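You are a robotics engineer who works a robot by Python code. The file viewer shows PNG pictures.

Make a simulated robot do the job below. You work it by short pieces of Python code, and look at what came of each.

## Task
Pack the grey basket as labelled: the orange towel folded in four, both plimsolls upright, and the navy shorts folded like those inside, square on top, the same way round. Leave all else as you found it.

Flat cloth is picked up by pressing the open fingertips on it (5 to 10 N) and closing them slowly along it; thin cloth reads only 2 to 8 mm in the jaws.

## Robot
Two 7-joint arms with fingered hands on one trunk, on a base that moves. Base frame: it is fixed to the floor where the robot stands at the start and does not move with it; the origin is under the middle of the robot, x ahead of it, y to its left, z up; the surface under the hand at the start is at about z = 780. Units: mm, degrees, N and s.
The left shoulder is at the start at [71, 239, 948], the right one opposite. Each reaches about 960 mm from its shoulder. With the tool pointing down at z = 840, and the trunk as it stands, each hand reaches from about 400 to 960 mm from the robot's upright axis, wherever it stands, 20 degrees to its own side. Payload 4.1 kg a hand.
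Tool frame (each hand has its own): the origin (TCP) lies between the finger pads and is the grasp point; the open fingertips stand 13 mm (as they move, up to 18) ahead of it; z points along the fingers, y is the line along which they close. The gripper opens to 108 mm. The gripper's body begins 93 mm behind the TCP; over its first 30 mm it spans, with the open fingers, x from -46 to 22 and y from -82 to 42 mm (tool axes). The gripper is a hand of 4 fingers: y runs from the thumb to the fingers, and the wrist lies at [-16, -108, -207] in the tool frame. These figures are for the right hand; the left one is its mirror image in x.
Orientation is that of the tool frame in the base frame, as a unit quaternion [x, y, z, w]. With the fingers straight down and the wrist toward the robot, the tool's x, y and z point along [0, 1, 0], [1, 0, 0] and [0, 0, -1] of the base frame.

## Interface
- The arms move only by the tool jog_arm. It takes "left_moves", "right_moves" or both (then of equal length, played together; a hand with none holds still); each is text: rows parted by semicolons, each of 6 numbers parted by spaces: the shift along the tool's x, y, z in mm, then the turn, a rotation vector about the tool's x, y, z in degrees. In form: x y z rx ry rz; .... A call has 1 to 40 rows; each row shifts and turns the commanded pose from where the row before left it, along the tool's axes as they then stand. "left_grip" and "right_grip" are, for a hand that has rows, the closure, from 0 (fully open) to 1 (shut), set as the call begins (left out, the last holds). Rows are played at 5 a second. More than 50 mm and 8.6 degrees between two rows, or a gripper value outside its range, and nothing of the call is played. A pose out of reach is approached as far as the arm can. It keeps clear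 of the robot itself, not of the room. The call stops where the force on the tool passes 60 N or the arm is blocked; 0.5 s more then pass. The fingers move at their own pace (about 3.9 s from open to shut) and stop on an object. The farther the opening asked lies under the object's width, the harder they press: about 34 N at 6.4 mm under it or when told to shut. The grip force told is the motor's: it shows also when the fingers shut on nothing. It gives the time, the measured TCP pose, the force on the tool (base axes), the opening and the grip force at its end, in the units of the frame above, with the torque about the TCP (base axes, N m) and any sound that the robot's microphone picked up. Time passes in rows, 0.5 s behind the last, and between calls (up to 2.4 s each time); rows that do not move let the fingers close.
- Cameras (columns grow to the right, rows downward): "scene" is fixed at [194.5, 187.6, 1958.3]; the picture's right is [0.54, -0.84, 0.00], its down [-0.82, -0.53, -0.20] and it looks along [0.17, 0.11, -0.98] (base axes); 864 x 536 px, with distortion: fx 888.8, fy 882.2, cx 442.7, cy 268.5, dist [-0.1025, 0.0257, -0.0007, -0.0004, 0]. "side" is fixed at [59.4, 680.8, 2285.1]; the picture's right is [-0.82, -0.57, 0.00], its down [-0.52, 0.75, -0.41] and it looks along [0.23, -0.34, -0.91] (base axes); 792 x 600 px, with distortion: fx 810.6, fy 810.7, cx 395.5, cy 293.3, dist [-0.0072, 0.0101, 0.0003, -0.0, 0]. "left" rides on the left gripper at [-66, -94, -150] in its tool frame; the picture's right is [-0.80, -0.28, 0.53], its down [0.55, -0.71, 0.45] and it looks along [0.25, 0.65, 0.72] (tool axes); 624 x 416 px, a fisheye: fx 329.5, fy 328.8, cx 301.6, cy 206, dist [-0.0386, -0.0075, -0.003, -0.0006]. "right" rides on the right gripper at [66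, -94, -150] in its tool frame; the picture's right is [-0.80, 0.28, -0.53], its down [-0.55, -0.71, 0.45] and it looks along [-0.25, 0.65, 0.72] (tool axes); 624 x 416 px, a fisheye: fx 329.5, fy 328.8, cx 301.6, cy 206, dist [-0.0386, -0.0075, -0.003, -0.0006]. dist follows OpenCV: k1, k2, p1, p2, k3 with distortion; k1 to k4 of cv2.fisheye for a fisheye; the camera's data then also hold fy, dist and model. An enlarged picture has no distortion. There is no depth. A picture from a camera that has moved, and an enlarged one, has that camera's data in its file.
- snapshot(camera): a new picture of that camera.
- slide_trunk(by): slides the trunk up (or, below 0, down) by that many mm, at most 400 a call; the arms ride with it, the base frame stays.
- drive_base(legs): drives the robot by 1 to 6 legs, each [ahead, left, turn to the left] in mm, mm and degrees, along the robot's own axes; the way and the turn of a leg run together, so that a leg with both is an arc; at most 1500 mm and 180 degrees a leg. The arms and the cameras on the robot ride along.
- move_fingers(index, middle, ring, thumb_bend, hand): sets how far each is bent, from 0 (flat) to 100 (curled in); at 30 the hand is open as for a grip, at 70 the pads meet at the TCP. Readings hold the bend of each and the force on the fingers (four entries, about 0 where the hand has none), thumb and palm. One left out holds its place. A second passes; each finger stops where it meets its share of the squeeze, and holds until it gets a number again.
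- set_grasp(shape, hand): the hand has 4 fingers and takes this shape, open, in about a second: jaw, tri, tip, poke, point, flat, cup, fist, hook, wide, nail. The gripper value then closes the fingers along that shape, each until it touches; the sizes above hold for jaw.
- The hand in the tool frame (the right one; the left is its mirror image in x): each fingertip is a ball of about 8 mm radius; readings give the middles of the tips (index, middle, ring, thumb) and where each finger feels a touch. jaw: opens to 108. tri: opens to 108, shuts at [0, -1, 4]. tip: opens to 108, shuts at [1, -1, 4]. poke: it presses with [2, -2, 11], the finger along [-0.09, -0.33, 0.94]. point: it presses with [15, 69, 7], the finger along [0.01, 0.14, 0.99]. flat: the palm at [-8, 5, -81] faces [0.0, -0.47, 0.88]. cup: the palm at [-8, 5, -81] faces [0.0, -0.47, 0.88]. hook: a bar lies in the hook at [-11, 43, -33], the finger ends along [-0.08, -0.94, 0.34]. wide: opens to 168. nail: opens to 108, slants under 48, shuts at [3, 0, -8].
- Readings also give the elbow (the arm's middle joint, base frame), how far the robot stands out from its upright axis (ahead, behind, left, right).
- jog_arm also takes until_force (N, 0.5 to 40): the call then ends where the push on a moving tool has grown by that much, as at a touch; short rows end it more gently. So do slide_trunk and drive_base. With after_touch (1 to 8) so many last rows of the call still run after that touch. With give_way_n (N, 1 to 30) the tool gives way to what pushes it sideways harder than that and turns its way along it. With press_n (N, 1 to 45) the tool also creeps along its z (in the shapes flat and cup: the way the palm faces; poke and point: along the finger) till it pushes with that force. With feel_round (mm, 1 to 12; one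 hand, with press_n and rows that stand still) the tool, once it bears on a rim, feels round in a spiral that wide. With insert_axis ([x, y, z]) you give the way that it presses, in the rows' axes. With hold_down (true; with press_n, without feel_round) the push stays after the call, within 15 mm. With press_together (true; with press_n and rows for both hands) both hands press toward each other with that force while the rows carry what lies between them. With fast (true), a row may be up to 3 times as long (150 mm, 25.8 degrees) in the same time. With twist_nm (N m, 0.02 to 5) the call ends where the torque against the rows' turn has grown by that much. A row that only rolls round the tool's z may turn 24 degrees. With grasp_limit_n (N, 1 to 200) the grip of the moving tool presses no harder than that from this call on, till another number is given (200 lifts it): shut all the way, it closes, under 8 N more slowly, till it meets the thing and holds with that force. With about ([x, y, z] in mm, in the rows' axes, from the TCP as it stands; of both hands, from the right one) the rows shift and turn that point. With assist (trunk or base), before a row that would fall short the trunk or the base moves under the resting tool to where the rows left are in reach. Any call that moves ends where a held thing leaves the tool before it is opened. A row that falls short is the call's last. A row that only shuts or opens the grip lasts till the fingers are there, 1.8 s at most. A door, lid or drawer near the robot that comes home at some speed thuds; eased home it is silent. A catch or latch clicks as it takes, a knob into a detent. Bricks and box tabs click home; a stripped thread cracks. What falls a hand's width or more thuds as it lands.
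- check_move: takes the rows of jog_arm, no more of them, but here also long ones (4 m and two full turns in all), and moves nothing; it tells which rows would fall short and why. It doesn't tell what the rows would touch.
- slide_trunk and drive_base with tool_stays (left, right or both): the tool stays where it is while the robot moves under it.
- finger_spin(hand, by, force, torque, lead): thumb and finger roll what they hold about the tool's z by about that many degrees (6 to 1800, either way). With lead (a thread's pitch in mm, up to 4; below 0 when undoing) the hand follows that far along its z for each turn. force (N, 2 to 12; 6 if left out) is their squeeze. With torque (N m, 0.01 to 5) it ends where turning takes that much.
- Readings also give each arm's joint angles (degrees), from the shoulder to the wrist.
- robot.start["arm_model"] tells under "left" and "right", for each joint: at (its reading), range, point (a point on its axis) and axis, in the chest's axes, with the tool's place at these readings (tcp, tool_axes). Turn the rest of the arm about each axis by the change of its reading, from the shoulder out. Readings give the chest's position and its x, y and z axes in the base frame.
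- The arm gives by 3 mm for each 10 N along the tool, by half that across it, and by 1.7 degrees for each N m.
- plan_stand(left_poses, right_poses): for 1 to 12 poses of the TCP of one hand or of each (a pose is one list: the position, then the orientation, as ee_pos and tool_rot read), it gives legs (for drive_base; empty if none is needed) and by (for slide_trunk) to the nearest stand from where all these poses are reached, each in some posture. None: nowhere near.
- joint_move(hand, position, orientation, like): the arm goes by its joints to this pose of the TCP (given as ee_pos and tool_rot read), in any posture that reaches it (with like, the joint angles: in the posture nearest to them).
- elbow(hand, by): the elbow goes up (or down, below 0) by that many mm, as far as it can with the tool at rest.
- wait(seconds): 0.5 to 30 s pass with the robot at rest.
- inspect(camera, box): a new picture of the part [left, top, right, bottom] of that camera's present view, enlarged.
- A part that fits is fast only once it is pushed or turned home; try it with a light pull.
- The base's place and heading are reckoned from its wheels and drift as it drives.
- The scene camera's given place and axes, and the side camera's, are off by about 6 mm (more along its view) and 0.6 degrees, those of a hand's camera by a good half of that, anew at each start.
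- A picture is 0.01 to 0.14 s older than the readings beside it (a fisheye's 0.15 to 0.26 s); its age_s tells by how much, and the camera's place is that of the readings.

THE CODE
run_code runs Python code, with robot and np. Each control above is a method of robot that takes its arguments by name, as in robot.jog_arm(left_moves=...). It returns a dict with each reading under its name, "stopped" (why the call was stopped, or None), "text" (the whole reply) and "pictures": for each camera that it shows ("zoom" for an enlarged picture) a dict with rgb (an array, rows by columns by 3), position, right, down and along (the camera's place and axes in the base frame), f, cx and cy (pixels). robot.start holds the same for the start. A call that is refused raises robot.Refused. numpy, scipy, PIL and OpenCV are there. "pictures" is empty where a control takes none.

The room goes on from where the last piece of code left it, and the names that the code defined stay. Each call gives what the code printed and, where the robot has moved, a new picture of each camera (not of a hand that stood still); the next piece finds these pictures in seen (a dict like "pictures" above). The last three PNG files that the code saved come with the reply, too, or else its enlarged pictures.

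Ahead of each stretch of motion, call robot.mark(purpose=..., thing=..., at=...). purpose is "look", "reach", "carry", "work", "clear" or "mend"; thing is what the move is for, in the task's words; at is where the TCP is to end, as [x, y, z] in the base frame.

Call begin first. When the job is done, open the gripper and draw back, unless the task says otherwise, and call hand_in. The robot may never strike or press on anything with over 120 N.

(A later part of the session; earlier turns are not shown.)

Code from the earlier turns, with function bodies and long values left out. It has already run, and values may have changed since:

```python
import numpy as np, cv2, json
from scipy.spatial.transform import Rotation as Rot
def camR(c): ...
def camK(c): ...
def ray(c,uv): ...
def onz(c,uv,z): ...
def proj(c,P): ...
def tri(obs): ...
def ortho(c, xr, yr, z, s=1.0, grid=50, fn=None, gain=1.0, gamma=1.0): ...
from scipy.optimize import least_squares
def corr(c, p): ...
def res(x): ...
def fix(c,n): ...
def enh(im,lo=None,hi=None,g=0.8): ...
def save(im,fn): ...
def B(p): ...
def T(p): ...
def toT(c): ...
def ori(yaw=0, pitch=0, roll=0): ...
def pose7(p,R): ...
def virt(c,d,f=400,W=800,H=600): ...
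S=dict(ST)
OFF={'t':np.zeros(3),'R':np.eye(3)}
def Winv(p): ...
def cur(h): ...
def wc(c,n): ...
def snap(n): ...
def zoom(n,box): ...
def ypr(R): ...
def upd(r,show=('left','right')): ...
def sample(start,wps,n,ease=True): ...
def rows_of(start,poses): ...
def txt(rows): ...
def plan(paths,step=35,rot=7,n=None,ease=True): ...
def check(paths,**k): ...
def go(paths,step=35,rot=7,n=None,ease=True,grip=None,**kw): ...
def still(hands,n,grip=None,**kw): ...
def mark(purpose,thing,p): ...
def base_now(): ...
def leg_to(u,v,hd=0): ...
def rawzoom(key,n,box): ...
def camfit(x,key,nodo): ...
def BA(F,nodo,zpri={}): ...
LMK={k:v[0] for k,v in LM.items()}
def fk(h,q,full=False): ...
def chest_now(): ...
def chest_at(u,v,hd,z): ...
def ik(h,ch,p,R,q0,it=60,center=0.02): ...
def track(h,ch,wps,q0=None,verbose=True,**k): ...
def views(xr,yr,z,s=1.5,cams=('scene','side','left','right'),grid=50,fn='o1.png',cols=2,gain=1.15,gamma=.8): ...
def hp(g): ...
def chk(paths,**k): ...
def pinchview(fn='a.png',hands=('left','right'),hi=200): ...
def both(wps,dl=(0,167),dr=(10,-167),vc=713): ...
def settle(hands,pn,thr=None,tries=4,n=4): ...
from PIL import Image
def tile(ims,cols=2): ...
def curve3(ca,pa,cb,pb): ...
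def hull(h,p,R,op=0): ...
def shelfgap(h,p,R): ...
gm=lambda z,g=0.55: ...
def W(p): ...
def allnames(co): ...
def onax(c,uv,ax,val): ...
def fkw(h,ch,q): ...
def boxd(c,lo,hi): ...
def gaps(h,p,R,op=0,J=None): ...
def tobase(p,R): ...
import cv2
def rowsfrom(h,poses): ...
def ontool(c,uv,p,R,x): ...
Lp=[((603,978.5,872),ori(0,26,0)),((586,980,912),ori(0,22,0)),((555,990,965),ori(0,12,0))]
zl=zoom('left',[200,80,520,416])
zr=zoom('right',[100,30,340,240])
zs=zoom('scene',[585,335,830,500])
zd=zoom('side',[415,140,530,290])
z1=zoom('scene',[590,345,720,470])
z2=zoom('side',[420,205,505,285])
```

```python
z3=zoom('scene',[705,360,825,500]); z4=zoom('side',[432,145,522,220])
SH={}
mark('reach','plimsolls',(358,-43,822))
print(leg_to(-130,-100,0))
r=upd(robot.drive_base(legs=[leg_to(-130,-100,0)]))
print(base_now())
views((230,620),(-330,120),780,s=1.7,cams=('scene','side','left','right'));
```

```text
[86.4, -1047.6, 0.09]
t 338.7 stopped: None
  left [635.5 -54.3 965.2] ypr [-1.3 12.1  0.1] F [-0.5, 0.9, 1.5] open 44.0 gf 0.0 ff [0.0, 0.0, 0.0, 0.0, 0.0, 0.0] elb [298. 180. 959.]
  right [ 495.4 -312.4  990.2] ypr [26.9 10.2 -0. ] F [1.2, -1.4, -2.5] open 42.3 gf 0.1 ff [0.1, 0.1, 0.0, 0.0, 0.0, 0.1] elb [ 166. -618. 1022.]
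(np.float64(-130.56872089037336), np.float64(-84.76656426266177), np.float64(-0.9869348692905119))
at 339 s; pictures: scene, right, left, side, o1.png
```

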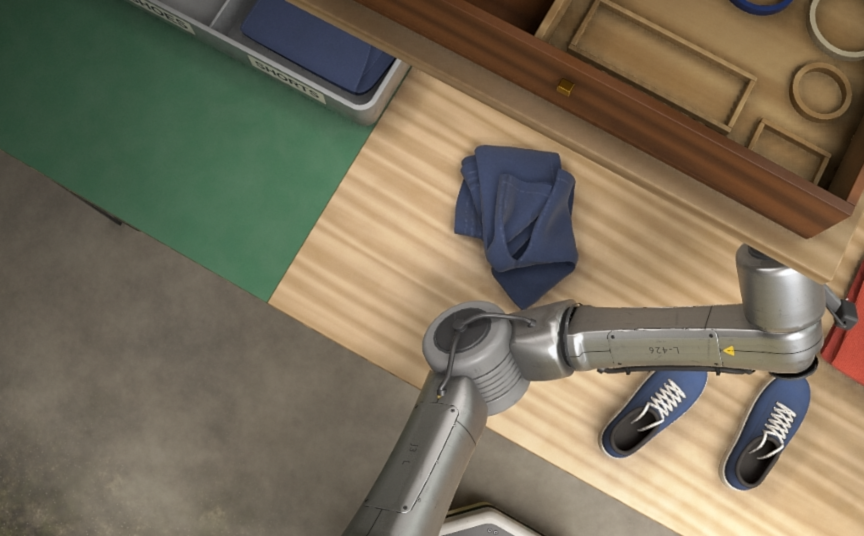

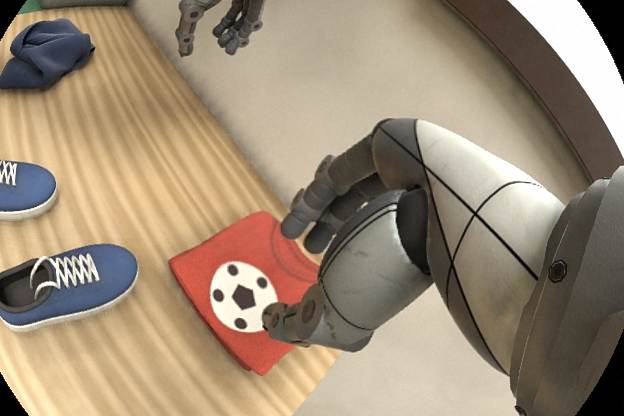

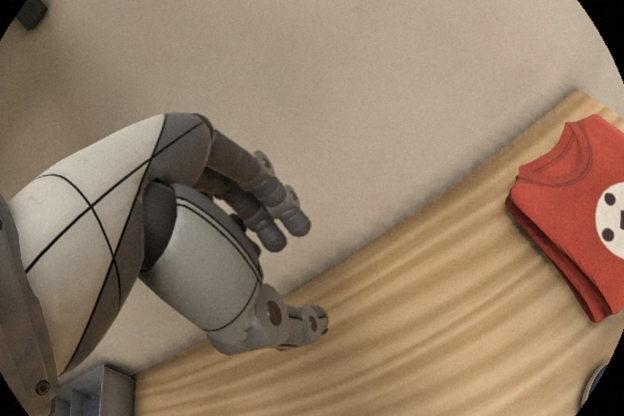

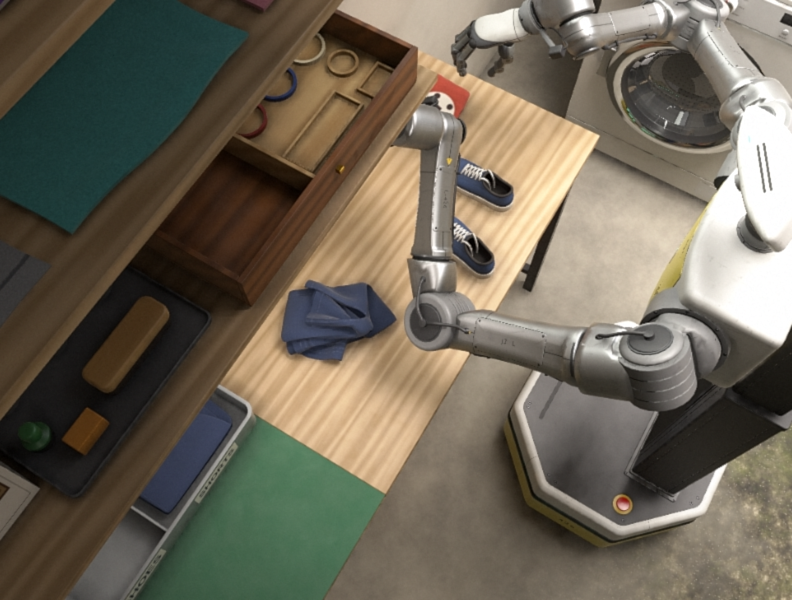

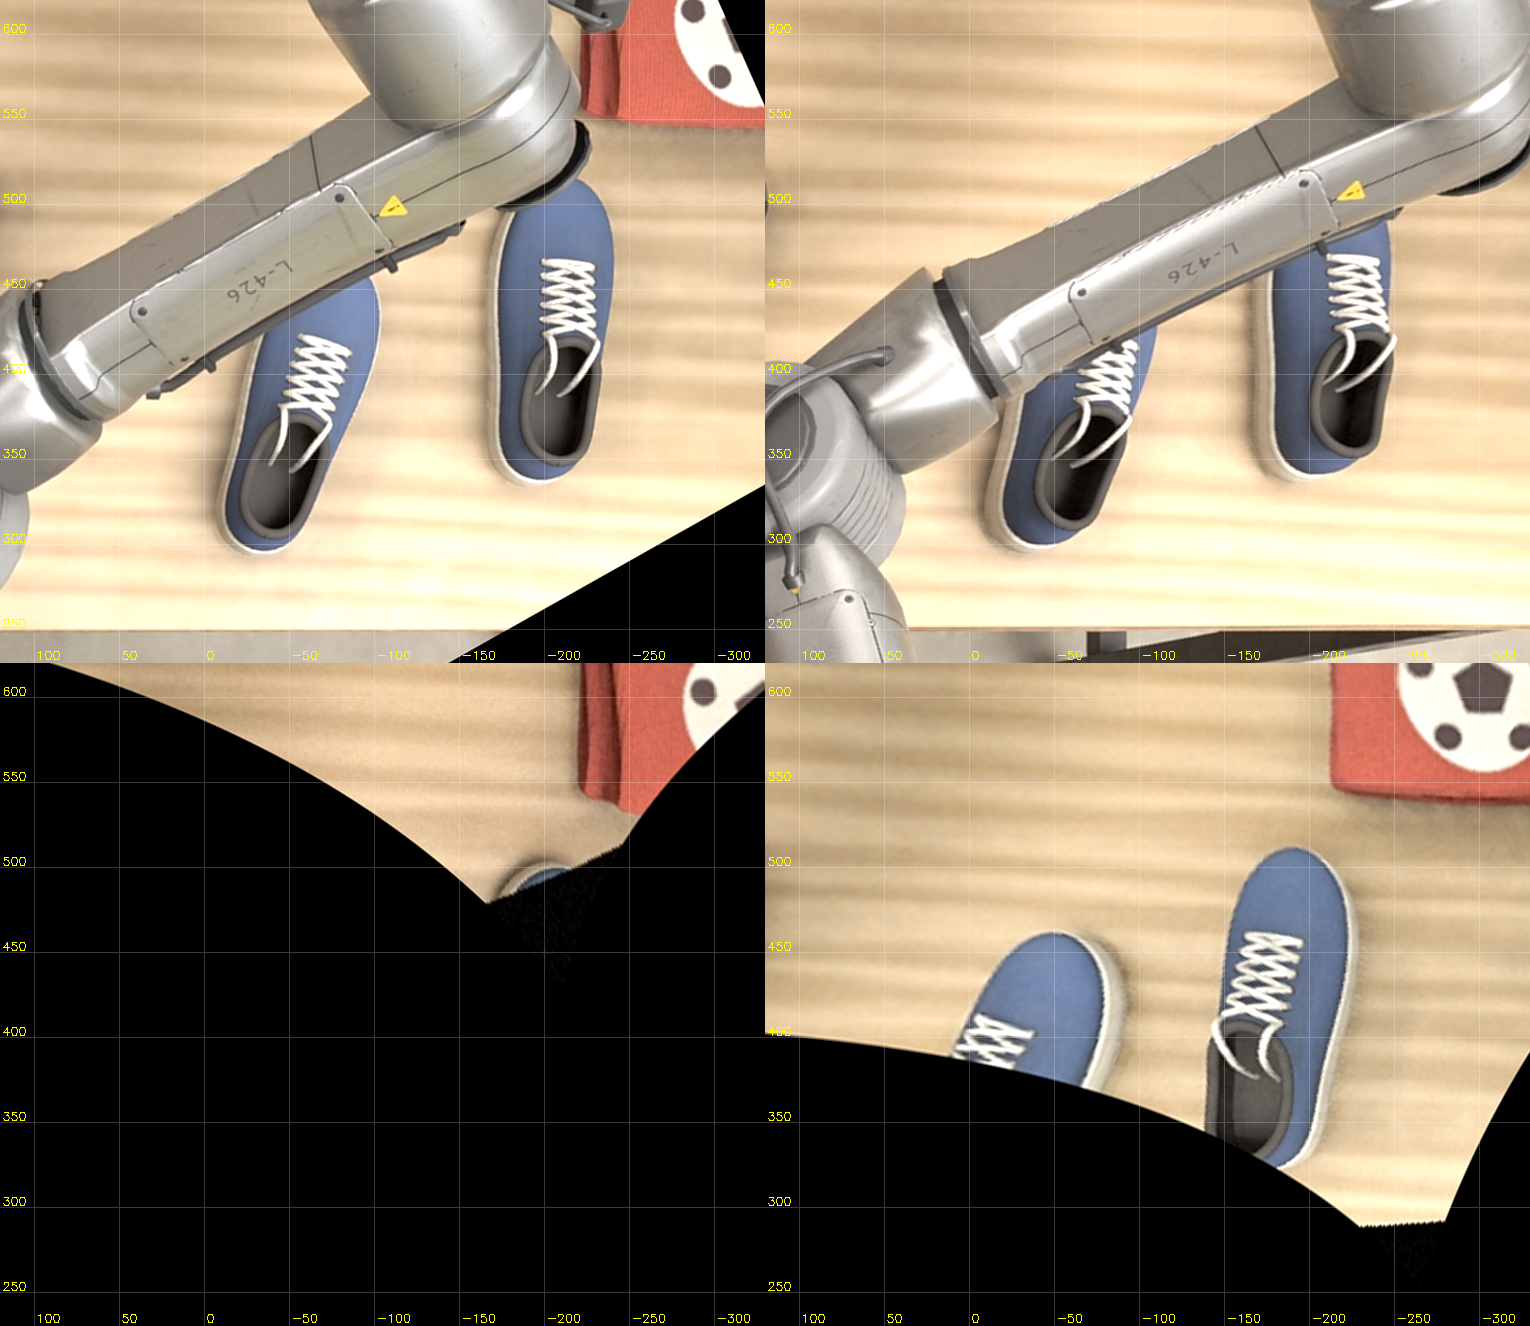

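```python
zr=zoom('right',[0,140,150,330]); zl=zoom('left',[480,70,624,330])
Image.fromarray(tile([z3['rgb'],z4['rgb'],zr['rgb'],zl['rgb']])).save('all2.png')
print(tri([(z1,(490,149)),(z2,(275,198))]),tri([(z1,(556,221)),(z2,(354,139))]))
print(LMK)
```

```text
(array([414.9, -49.2, 822.6]), [0.2, 0.2]) (array([405.6, -76.7, 821.8]), [0.3, 0.3])
{'A': array([406.9, 159.4, 793.6]), 'B': array([454.6, 288.6, 792.3]), 'D': array([249.2, 459.7, 780.9]), 'E': array([793. , 463.6, 783.2]), 'J': array([619.8, 220.2, 802.8]), 'K': array([588.4, 209. , 837.8]), 'L': array([545. , 272.3, 831.7]), 'H': array([ 300.4,  471.8, 1096.2]), 'e1': array([414.1, -49.6, 823.4]), 'e2': array([ 456. , -185.1,  827.2]), 'div': array([533.9, 716.2, 842.8]), 'knob': array([ 460. ,  217.2, 1377.2]), 'TFL': array([517.9, 900.9, 789.5]), 'TFR': array([521. , 522.6, 787.3]), 'sTL': array([524.3, 650.9, 839.7]), 'sBL': array([523.6, 651.2, 805.2]), 'sTR': array([524.4, 530.7, 840. ]), 'sBR': array([524.1, 530.3, 805.4]), 'hTL': array([523.6, 865.7, 841.3]), 'hBL': array([524.2, 865.7, 805.3]), 'hTR': array([523.8, 746. , 841.4]), 'hBR': array([522.9, 747.3, 805.9]), 'tTL': array([ 523.1, 1037.3,  842.4]), 'tBL': array([ 522.9, 1036.8,  807.6]), 'tTR': array([524.2, 917.2, 839. ]), 'tBR': array([522.3, 918.7, 807. ]), 'fFR': array([701. , 919.2, 789.3]), 'fNR': array([667.5, 917.7, 788.2]), 'd1': array([773.6, 897.1, 844.7])}
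at 339 s; pictures: all2.png
```

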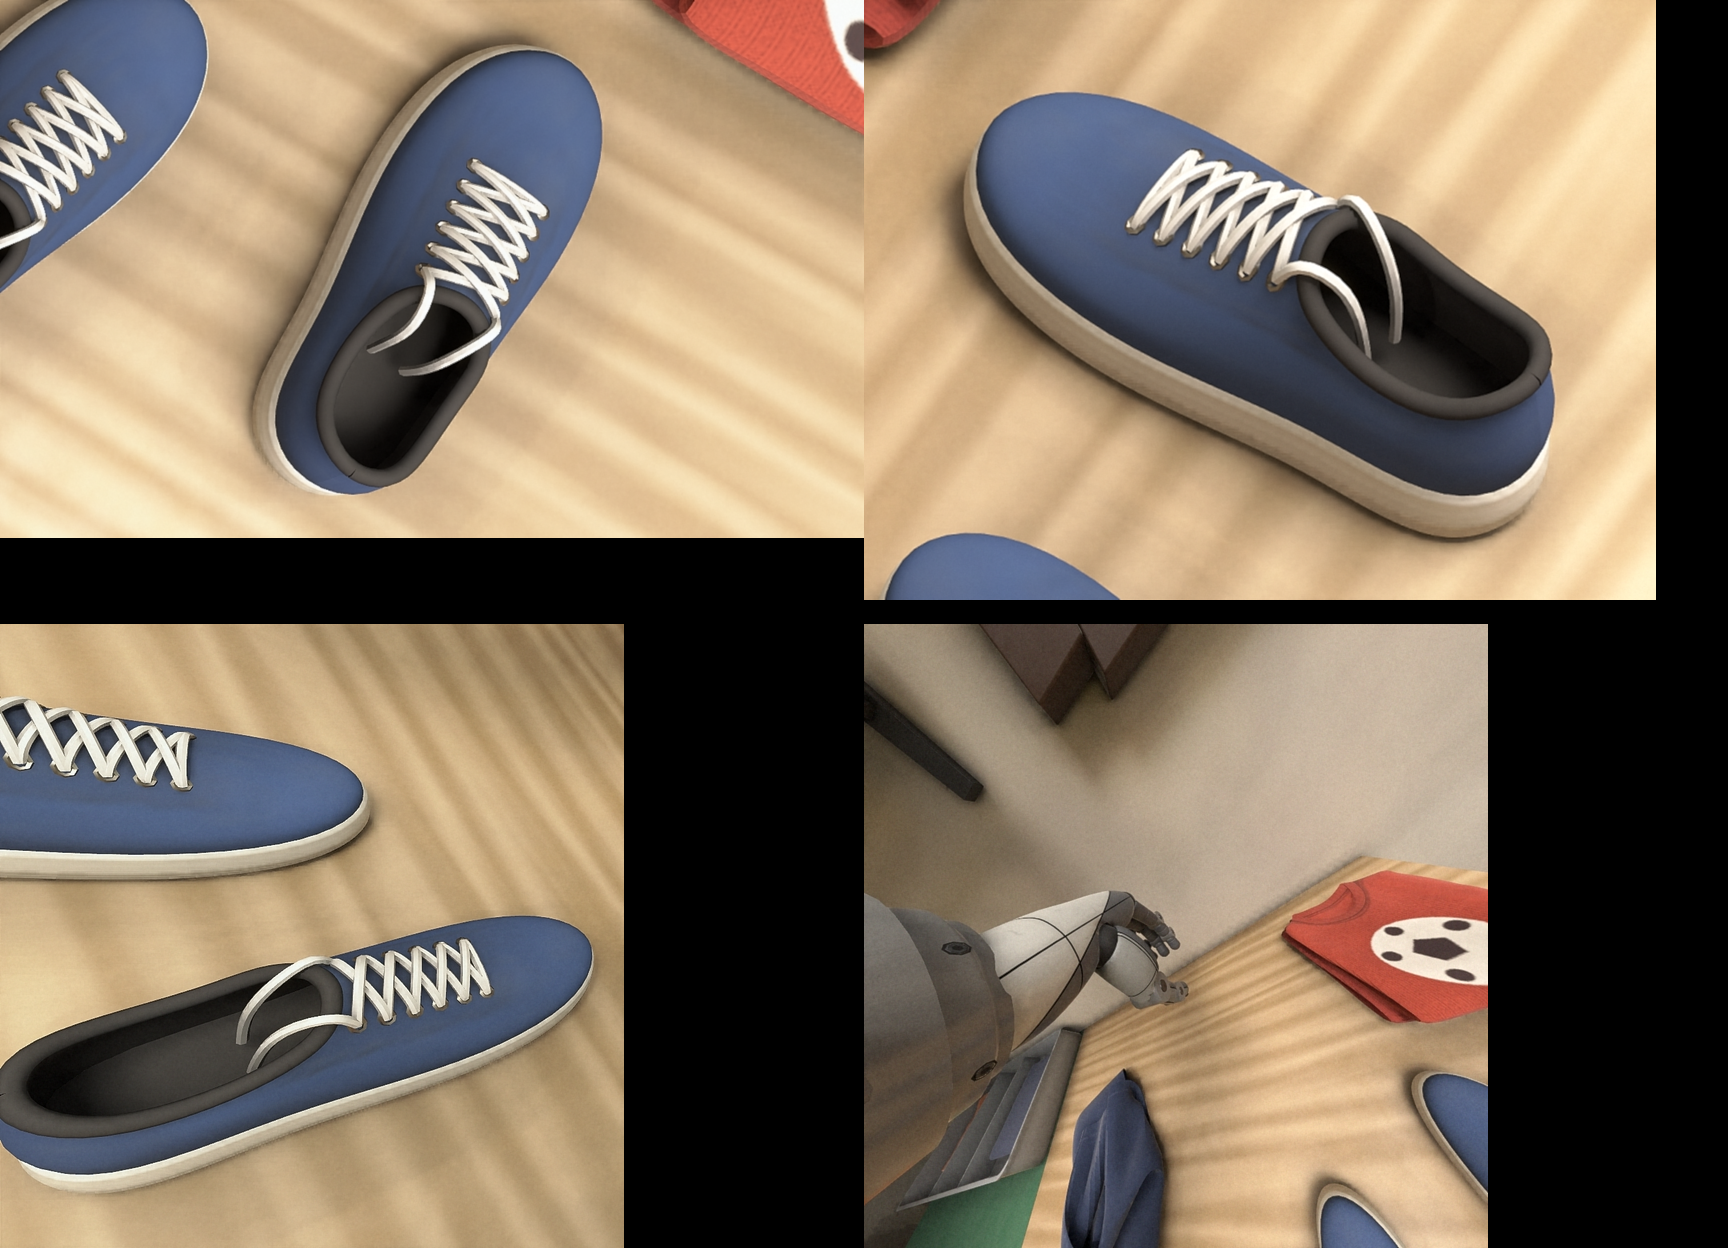

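```python
eRL=tri([(z3,(475,162)),(z4,(268,230))]); eRR=tri([(z3,(544,213)),(z4,(332,153))]); notchR=tri([(z3,(352,473)),(z4,(675,380))]); notchL=tri([(z1,(261,447)),(z2,(611,429))])
eLR=tri([(z1,(556,221)),(z2,(354,139))]); eLL=tri([(z1,(490,149)),(z2,(275,198))])
print(eRL,eRR,notchR,notchL)
def refit(obs,apply=True,wrot=1.0):
    # obs: (cam, px, known 3D point); finds the planar correction that puts the rays through the points
    rays=[(np.array(c['position'],float),(lambda d:d/np.linalg.norm(d))(onz(c,px,c['position'][2]-100)-np.array(c['position'],float)) if False else None,c,px,np.array(P,float)) for c,px,P in obs]
    b=np.array(base_now()[:2]+(0,))
    def res(x):
        Rz=Rot.from_euler('z',x[2],degrees=True).as_matrix(); out=[]
        for o,_,c,px,P in rays:
            Q=Rz.T@(P-b-np.array((x[0],x[1],0)))+b
            e=(proj(c,Q)[0]-np.array(px))/c['f']*np.linalg.norm(Q-o)
            out+=list(e/(1+np.linalg.norm(Q-o)*0.004))
        return np.array(out+[x[2]*wrot])
    s=least_squares(res,[0,0,0]); x=s.x; print('fit',x,np.round(s.fun,1))
    if apply:
        Rz=Rot.from_euler('z',x[2],degrees=True).as_matrix()
        OFF['t']=Rz@(OFF['t']-b)+b+np.array((x[0],x[1],0)); OFF['R']=Rz@OFF['R']
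    return x
obs=[(zr,(485,371),eRR[0]),(zr,(466,316),eRL[0]),(zr,(183,162),eLR[0]),(zr,(183,110),eLL[0]),(zr,(3,471),notchR[0]),(zl,(261,447),LMK['J'])]
refit(obs,apply=False)
for c,px,P in obs: print(onz(c,px,P[2])-P)
```

```text
(array([ 458.7, -188.5,  816.6]), [0.0, 0.0]) (array([ 454. , -214.9,  822.1]), [0.5, 0.5]) (array([ 340.2, -188.5,  842. ]), [0.3, 0.3]) (array([300.1, -25.5, 842.4]), [0.6, 0.6])
fit [  8.9 -10.6   0.6] [ 0.7 -0.5  0.5  2.1  0.7  0.6  1.8  0.3 -1.6  0.1 -4.9 -0.2  0.6]
[-11.5   4.3   0. ]
[-8.8  8.8  0. ]
[-9.1  6.4  0. ]
[-10.    5.9   0. ]
[-9.   5.2  0. ]
[ -9.7 -11.3   0. ]
at 339 s; pictures: none, as the robot has not moved
```

```python
refit(obs[:5],wrot=2)
print(base_now())
# shoe frames: heel notch, axis
def shoe(notch,eL,eR):
    m=(eL+eR)/2; d=m[:2]-notch[:2]; az=np.degrees(np.arctan2(d[1],d[0])); return notch[:2],az
SH['L']=shoe(notchL[0],eLL[0],eLR[0]); SH['R']=shoe(notchR[0],eRL[0],eRR[0]); print(SH)
def gpt(k,s,z):
    n,az=SH[k]; a=np.radians(az); return np.array((n[0]+s*np.cos(a),n[1]+s*np.sin(a),z))
GL=gpt('L',52,824); GR=gpt('R',52,824); RL=ori(-90+SH['L'][1],0,0); RR=ori(90+SH['R'][1],0,0)
print(GL,GR)
up=lambda p,d: np.array(p,float)+np.array((0,0,d))
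Lp=[((500,-20,950),ori(-55,5,0)),(up(GL,85),RL)]; Rp=[((440,-290,975),ori(60,5,0)),(up(GR,110)+np.array((0,-60,0)),RR)]
chk({'left':Lp+[(GL,RL)],'right':Rp+[Rp[-1]]},n=30)
ch=chest_now(); track('left',ch,Lp+[(GL,RL)]); track('right',ch,Rp+[(GR,RR)])
```

```text
fit [ 9.5 -4.7 -0.1] [ 0.9 -1.4  0.4  1.3 -0.3  0.3  0.3 -0.1 -0.6 -0.3 -0.3]
(np.float64(-121.0580188261633), np.float64(-89.51194237624219), np.float64(-1.113558990052757))
{'L': (array([300.1, -25.5]), np.float64(-18.777566959581588)), 'R': (array([ 340.2, -188.5]), np.float64(-6.483627104204954))}
[349.3 -42.2 824. ] [ 391.9 -194.4  824. ]
30 rows: ['every row is in reach']
    [500 -20 950] q [ 48.  37. -29. 119.  61. -84.  13.] err 0.0 mg 25 elb [263. 316. 957.]
    [349.3 -42.2 909. ] q [ 50.  42. -37. 127.  94. -85. -24.] err 0.0 mg 17 elb [262. 340. 981.]
    [349.3 -42.2 824. ] q [ 44.  42. -45. 124.  86. -78. -31.] err 0.0 mg 20 elb [237. 347. 949.]
    [ 440 -290  975] q [ 46.  64. -29. 127.  85. -69.   4.] err 0.0 mg 17 elb [ 169. -640. 1050.]
    [ 391.9 -254.4  934. ] q [ 49.  61. -35. 128.  95. -73. -15.] err 0.0 mg 16 elb [ 191. -623. 1045.]
    [ 391.9 -194.4  824. ] q [ 44.  51. -48. 125.  77. -67. -13.] err 0.0 mg 19 elb [ 202. -582.  976.]
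at 339 s; pictures: scene, side
```

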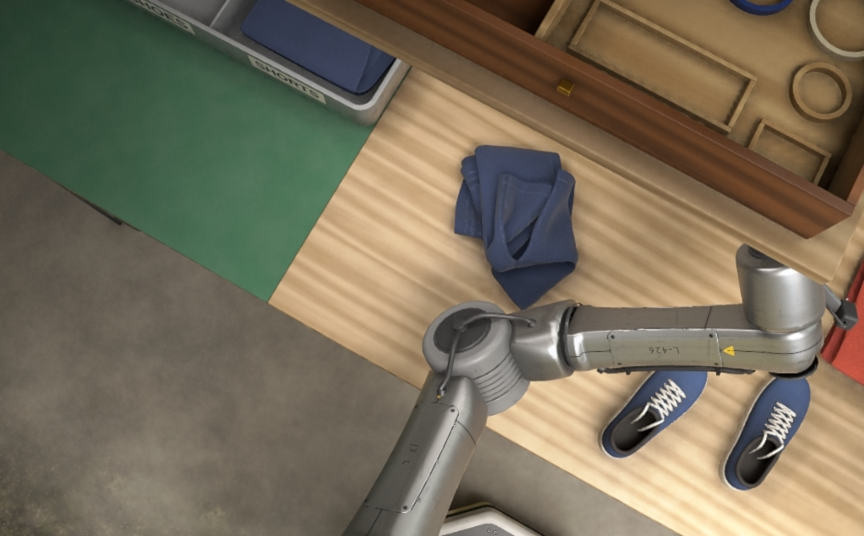

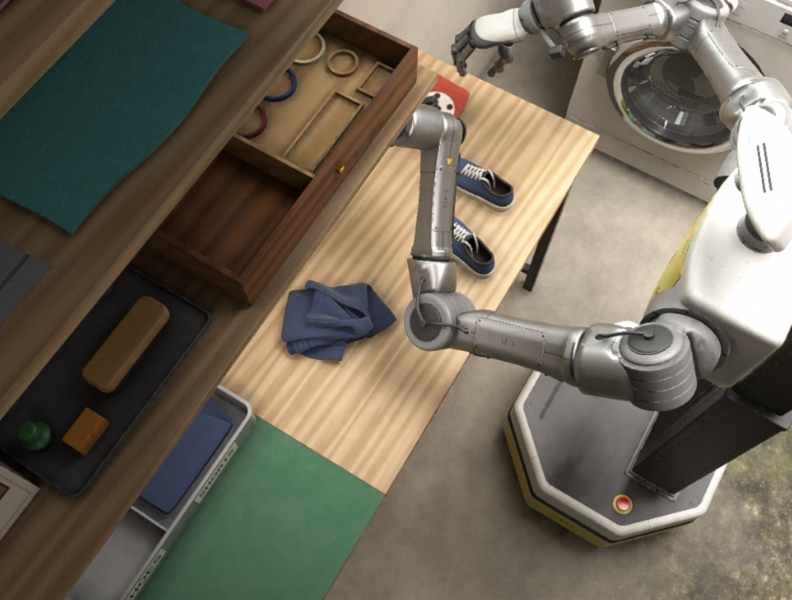

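```python
GL=gpt('L',57,825); GR=gpt('R',57,825)
Lp=[((500,-20,950),ori(-55,5,0)),((385,-38,915),ori(-98,1,0)),(up(GL,55),RL)]; Rp=[((450,-300,980),ori(55,6,0)),((415,-280,955),ori(75,2,0)),(up(GR,105)+np.array((0,-70,0)),RR)]
mark('reach','plimsolls',GL)
r=go({'left':Lp,'right':Rp},step=28,rot=6.5,grip={'left':0.28,'right':0.28})
zl=zoom('left',[220,170,520,416]); zr=zoom('right',[80,130,380,416])
def overlay(c,pts,g=0.7):
    im=gm(c,g).copy()
    for p in proj(c,np.array(pts,float)): cv2.circle(im,(int(round(p[0])),int(round(p[1]))),3,(255,0,0),1)
    return im
pts=[eLL[0],eLR[0],notchL[0],eRL[0],eRR[0],notchR[0]]
Image.fromarray(tile([overlay(zl,pts),overlay(zr,pts)])).save('all2.png')
```

```text
t 343.9 stopped: None
  > left joints allow a turn about the tool's z of: [180.0, -90.0]
  > right joints allow a turn about the tool's z of: [150.0, -180.0]
  left [354.  -44.5 880.2] ypr [-108.8    0.    -0.2] F [0.5, 1.7, 0.5] open 78.1 gf 0.0 ff [0.0, 0.0, 0.0, 0.0, 0.1, 0.1] elb [241. 304. 917.]
  right [ 396.6 -265.4  930. ] ypr [83.4  0.1  0.3] F [0.2, -3.7, -0.1] open 77.6 gf 0.1 ff [0.0, 0.0, 0.1, 0.1, 0.1, 0.1] elb [ 182. -619. 1028.]
at 344 s; pictures: scene, right, left, side, all2.png
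```

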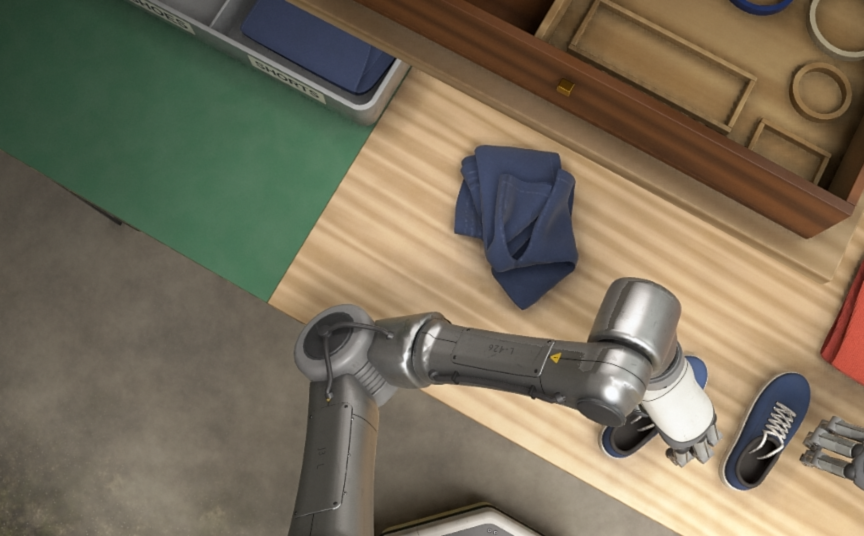

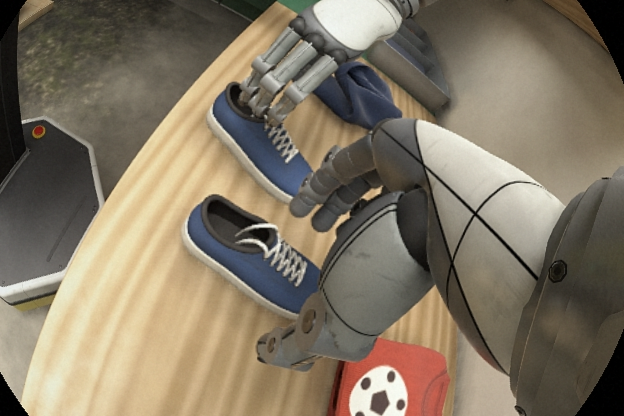

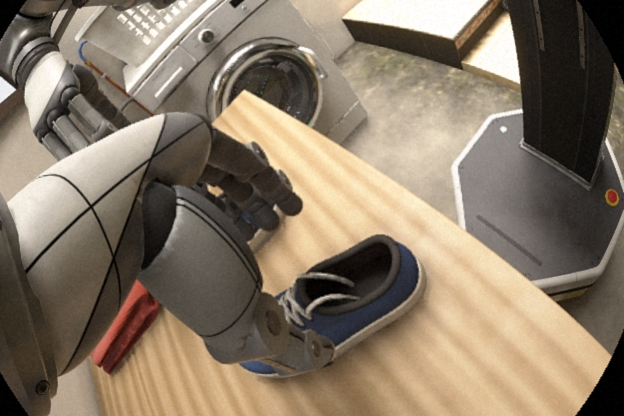

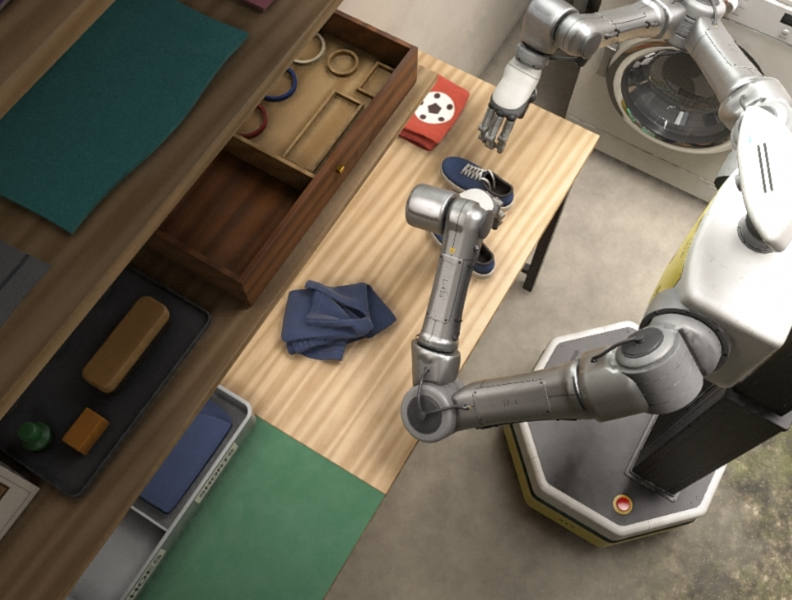

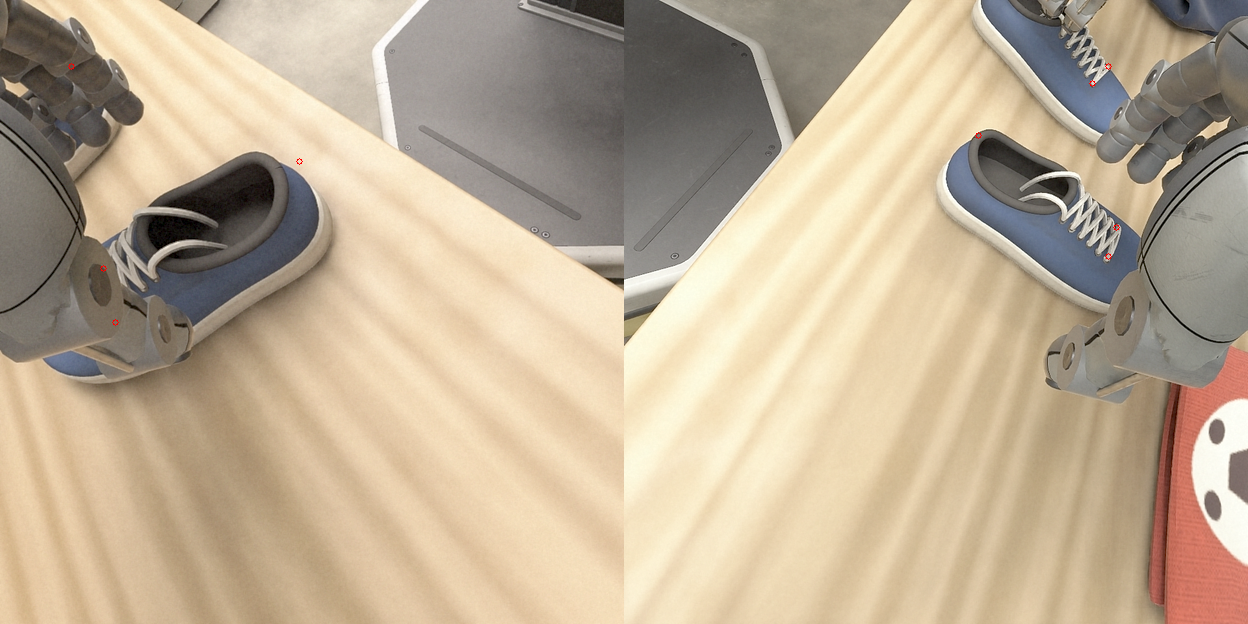

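```python
zl=zoom('left',[280,200,450,370])
edge=[(249,v,780) for v in range(-300,101,25)]
zl2=zoom('left',[200,60,624,416])
Image.fromarray(tile([overlay(zl,pts+edge),overlay(zl2,pts+edge)])).save('all2.png')
print(zl['position'],cur('left'))
zs=zoom('scene',[590,380,740,490])
pl,R_=cur('left')
Image.fromarray(overlay(zs,[pl+R_@np.array(t) for t in S['left_fingertips']]+pts,1)).save('o1.png')
```

```text
[ 323.1   63.8 1026.8] (array([354. , -44.5, 880.2]), array([[ 0.9, -0.3, -0. ],
       [-0.3, -0.9,  0. ],
       [-0. ,  0. , -1. ]]))
at 344 s; pictures: all2.png, o1.png
```

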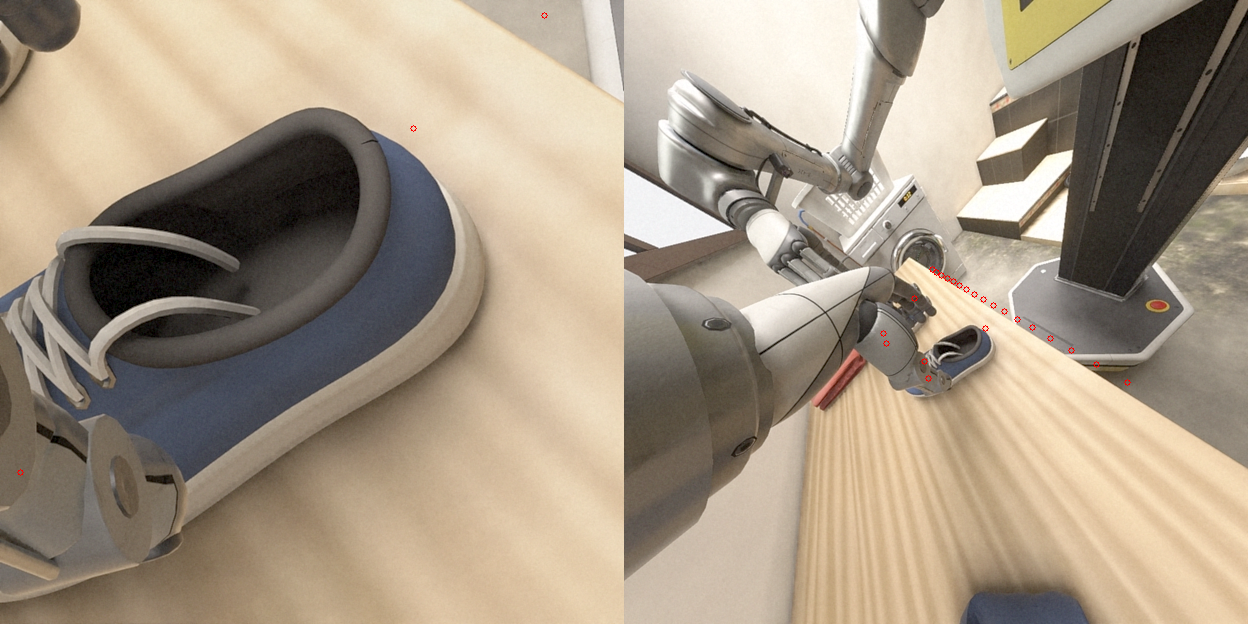

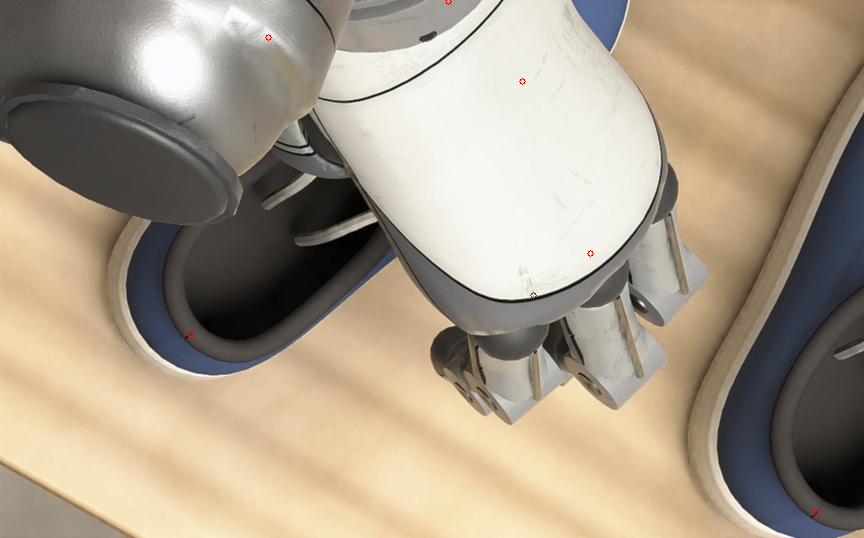

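```python
zl=zoom('left',[280,200,450,370]); zr=zoom('right',[80,130,380,416]); cl=snap('left'); cr=snap('right')
a=ortho(cl,(200,330),(-330,200),780,s=2.5,grid=20,fn='o1.png'); b=ortho(cr,(200,330),(-500,30),780,s=2.5,grid=20,fn='o2.png')
Image.fromarray(tile([np.array(Image.open('o1.png').convert('RGB')),np.array(Image.open('o2.png').convert('RGB'))],1)).save('o1.png')
print(onz(zl,(370,141),842.4)-notchL[0])
print(S['chest position'],S['chest axes'],S['robot x, y, heading'])
```

```text
[ 7.2 -4.8  0. ]
[-129.4, -111.9, 1129.5] [[0.9994, 0.0336, -0.0039], [-0.0336, 0.9994, 0.0006], [0.0039, -0.0004, 1.0]] [-132.0, -113.1, 1.9]
at 344 s; pictures: o2.png, o1.png
```

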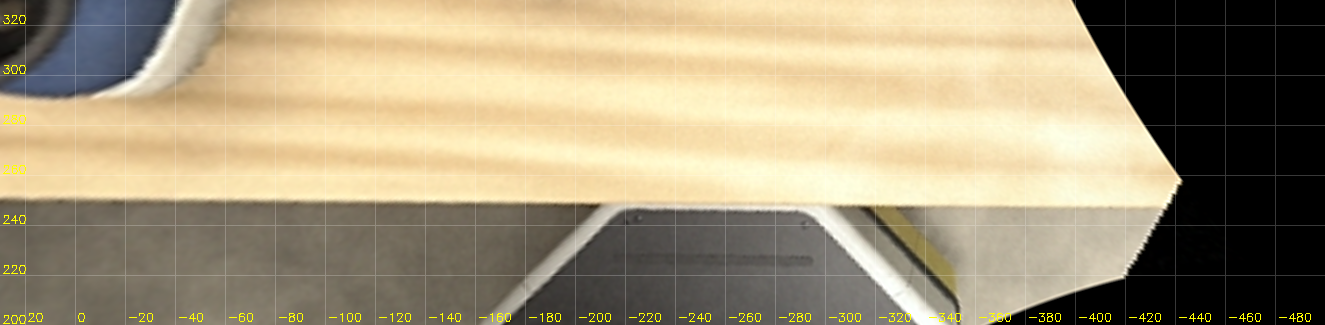

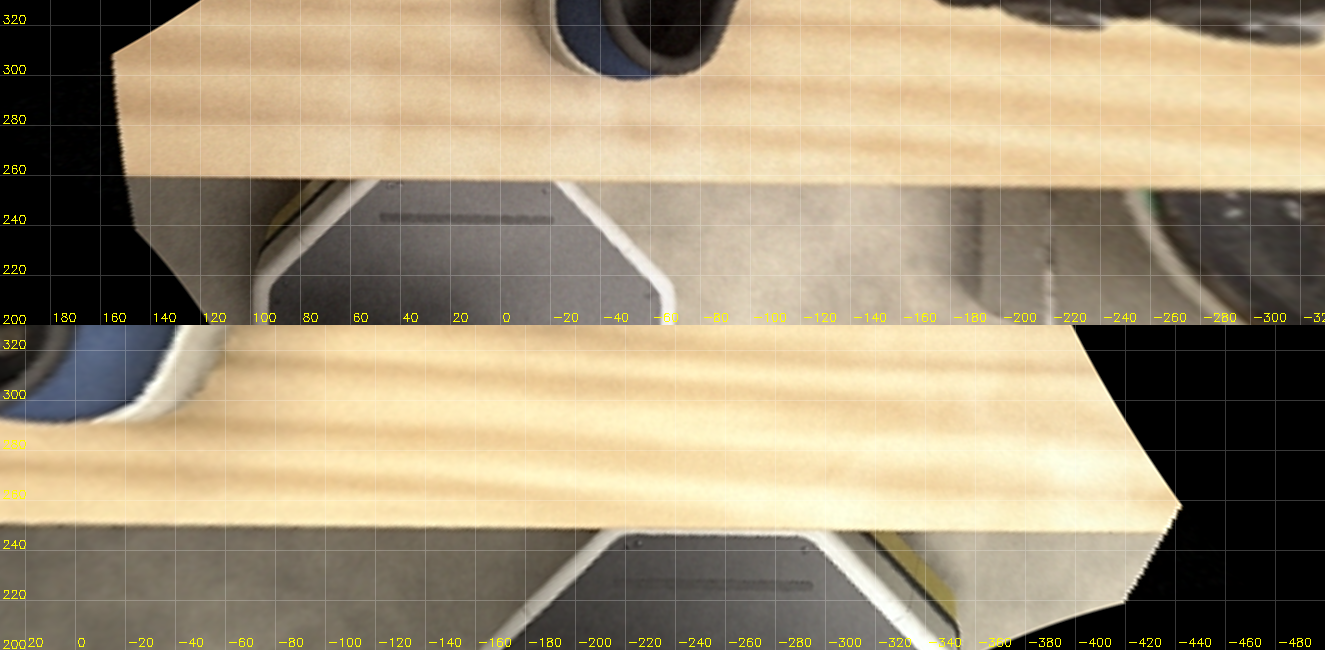

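```python
GLc=GL+np.array((5,-3,0))
r=go({'left':[(up(GLc,30),RL),(GLc,RL)]},step=18)
r=still(['left'],7,grip=0.7,grasp_limit_n=18)
print(S['left_fingertips'],S['left_finger forces'])
zl=zoom('left',[200,150,450,400])
Image.fromarray(gm(zl,.7)).save('all2.png')
```

```text
t 345.1 stopped: None
  > left joints allow a turn about the tool's z of: [180.0, -100.0]
  left [359.8 -47.  824.3] ypr [-108.8   -0.     0.3] F [0.4, 1.5, 2.1] open 78.1 gf 0.1 ff [0.1, 0.1, 0.1, 0.1, 0.0, 0.0] elb [220. 304. 893.]
t 348.0 stopped: None
  > left joints allow a turn about the tool's z of: [180.0, -100.0]
  left [359.6 -46.9 824.2] ypr [-108.8   -0.     0.3] F [0.3, 1.8, 1.9] open 33.6 gf 5.3 ff [2.5, 1.4, 0.7, 0.0, 4.5, 0.0] elb [220. 304. 893.]
[[-9.0, 22.8, 4.3], [10.0, 24.3, 4.6], [28.3, 22.6, -0.2], [2.6, -26.5, 3.2]] [2.5, 1.4, 0.7, 0.0, 4.5, 0.0]
at 348 s; pictures: scene, left, side, all2.png
```

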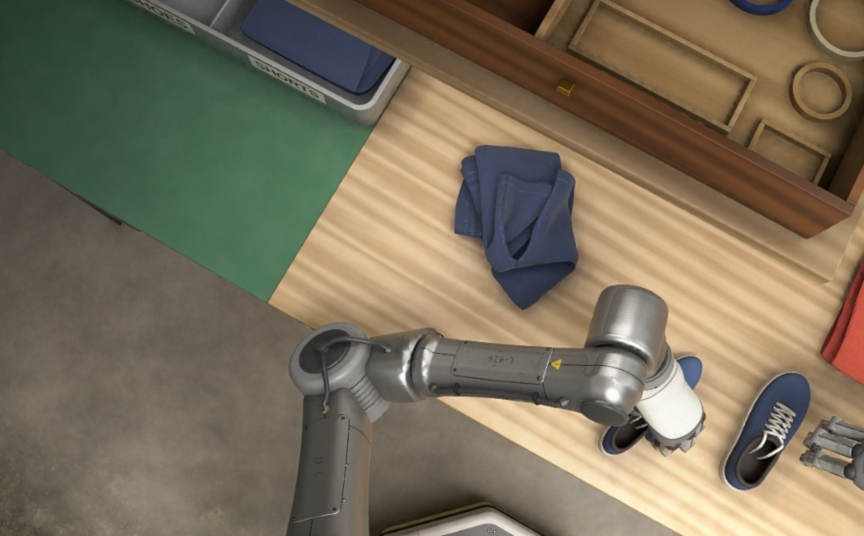

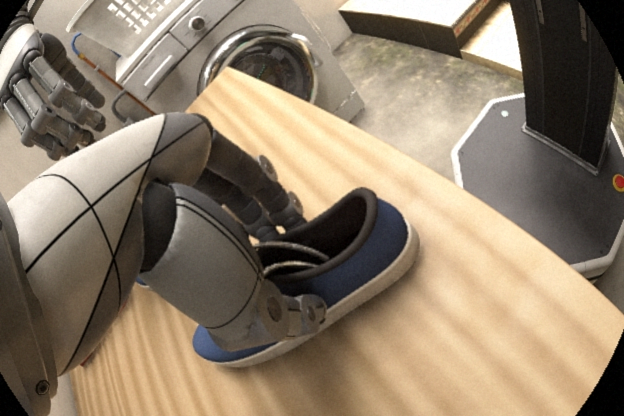

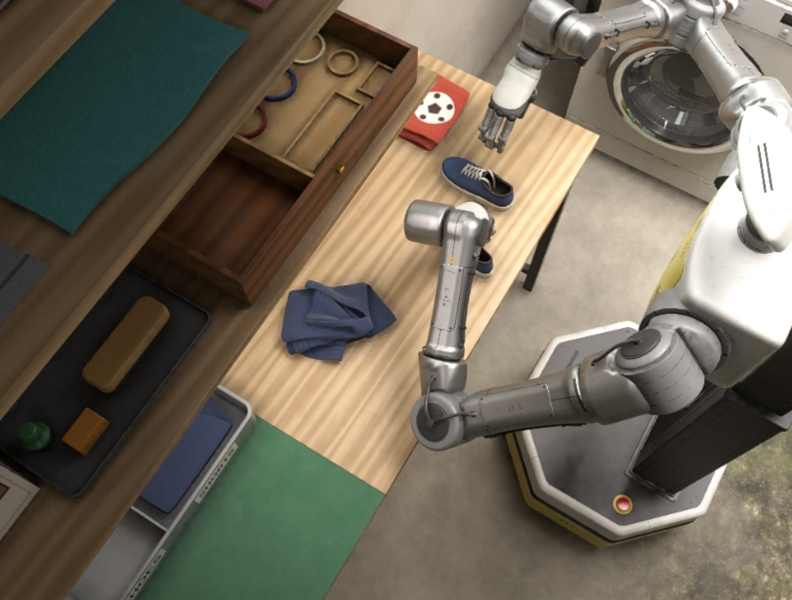

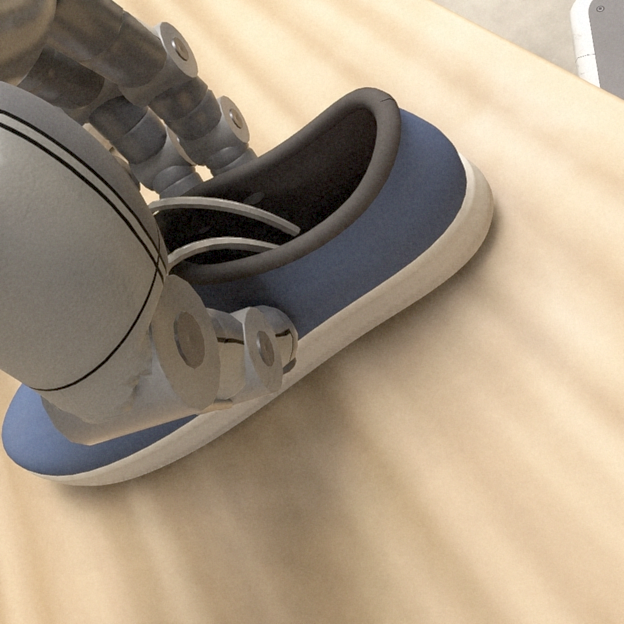

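```python
r=still(['left'],3,grip=0.9,grasp_limit_n=10)
print(S['left_fingertips'],S['left_finger forces'])
mark('carry','plimsolls',(400,30,950))
r=go({'left':[(up(GLc,12),RL),(up(GLc,45),RL)]},step=10)
print(S['left_fingertips'],S['left_finger forces'])
zl=zoom('left',[200,150,450,400]); zr=zoom('right',[170,20,400,230])
Image.fromarray(tile([gm(zl,.7),gm(zr,.8)])).save('all2.png')
```

```text
t 349.1 stopped: None
  > left joints allow a turn about the tool's z of: [180.0, -100.0]
  left [359.8 -46.8 824.2] ypr [-108.8   -0.     0.3] F [0.5, 1.6, 1.8] open 31.1 gf 10.0 ff [5.0, 3.1, 0.8, 0.1, 8.5, 0.0] elb [220. 305. 893.]
[[-9.1, 21.7, 4.6], [8.9, 22.8, 5.1], [28.3, 22.6, -0.2], [2.6, -26.5, 3.2]] [5.0, 3.1, 0.8, 0.1, 8.5, 0.0]
t 350.8 stopped: None
  > left joints allow a turn about the tool's z of: [170.0, -100.0]
  left [359.2 -46.9 870.2] ypr [-108.8    0.    -0.3] F [-0.9, 2.3, -1.3] open 30.5 gf 9.9 ff [5.3, 2.5, 0.7, 0.0, 8.4, 0.1] elb [240. 301. 913.]
[[-9.1, 21.7, 4.6], [8.9, 22.8, 5.1], [28.2, 21.7, 0.6], [2.6, -26.5, 3.2]] [5.3, 2.5, 0.7, 0.0, 8.4, 0.1]
at 351 s; pictures: scene, left, side, all2.png
```

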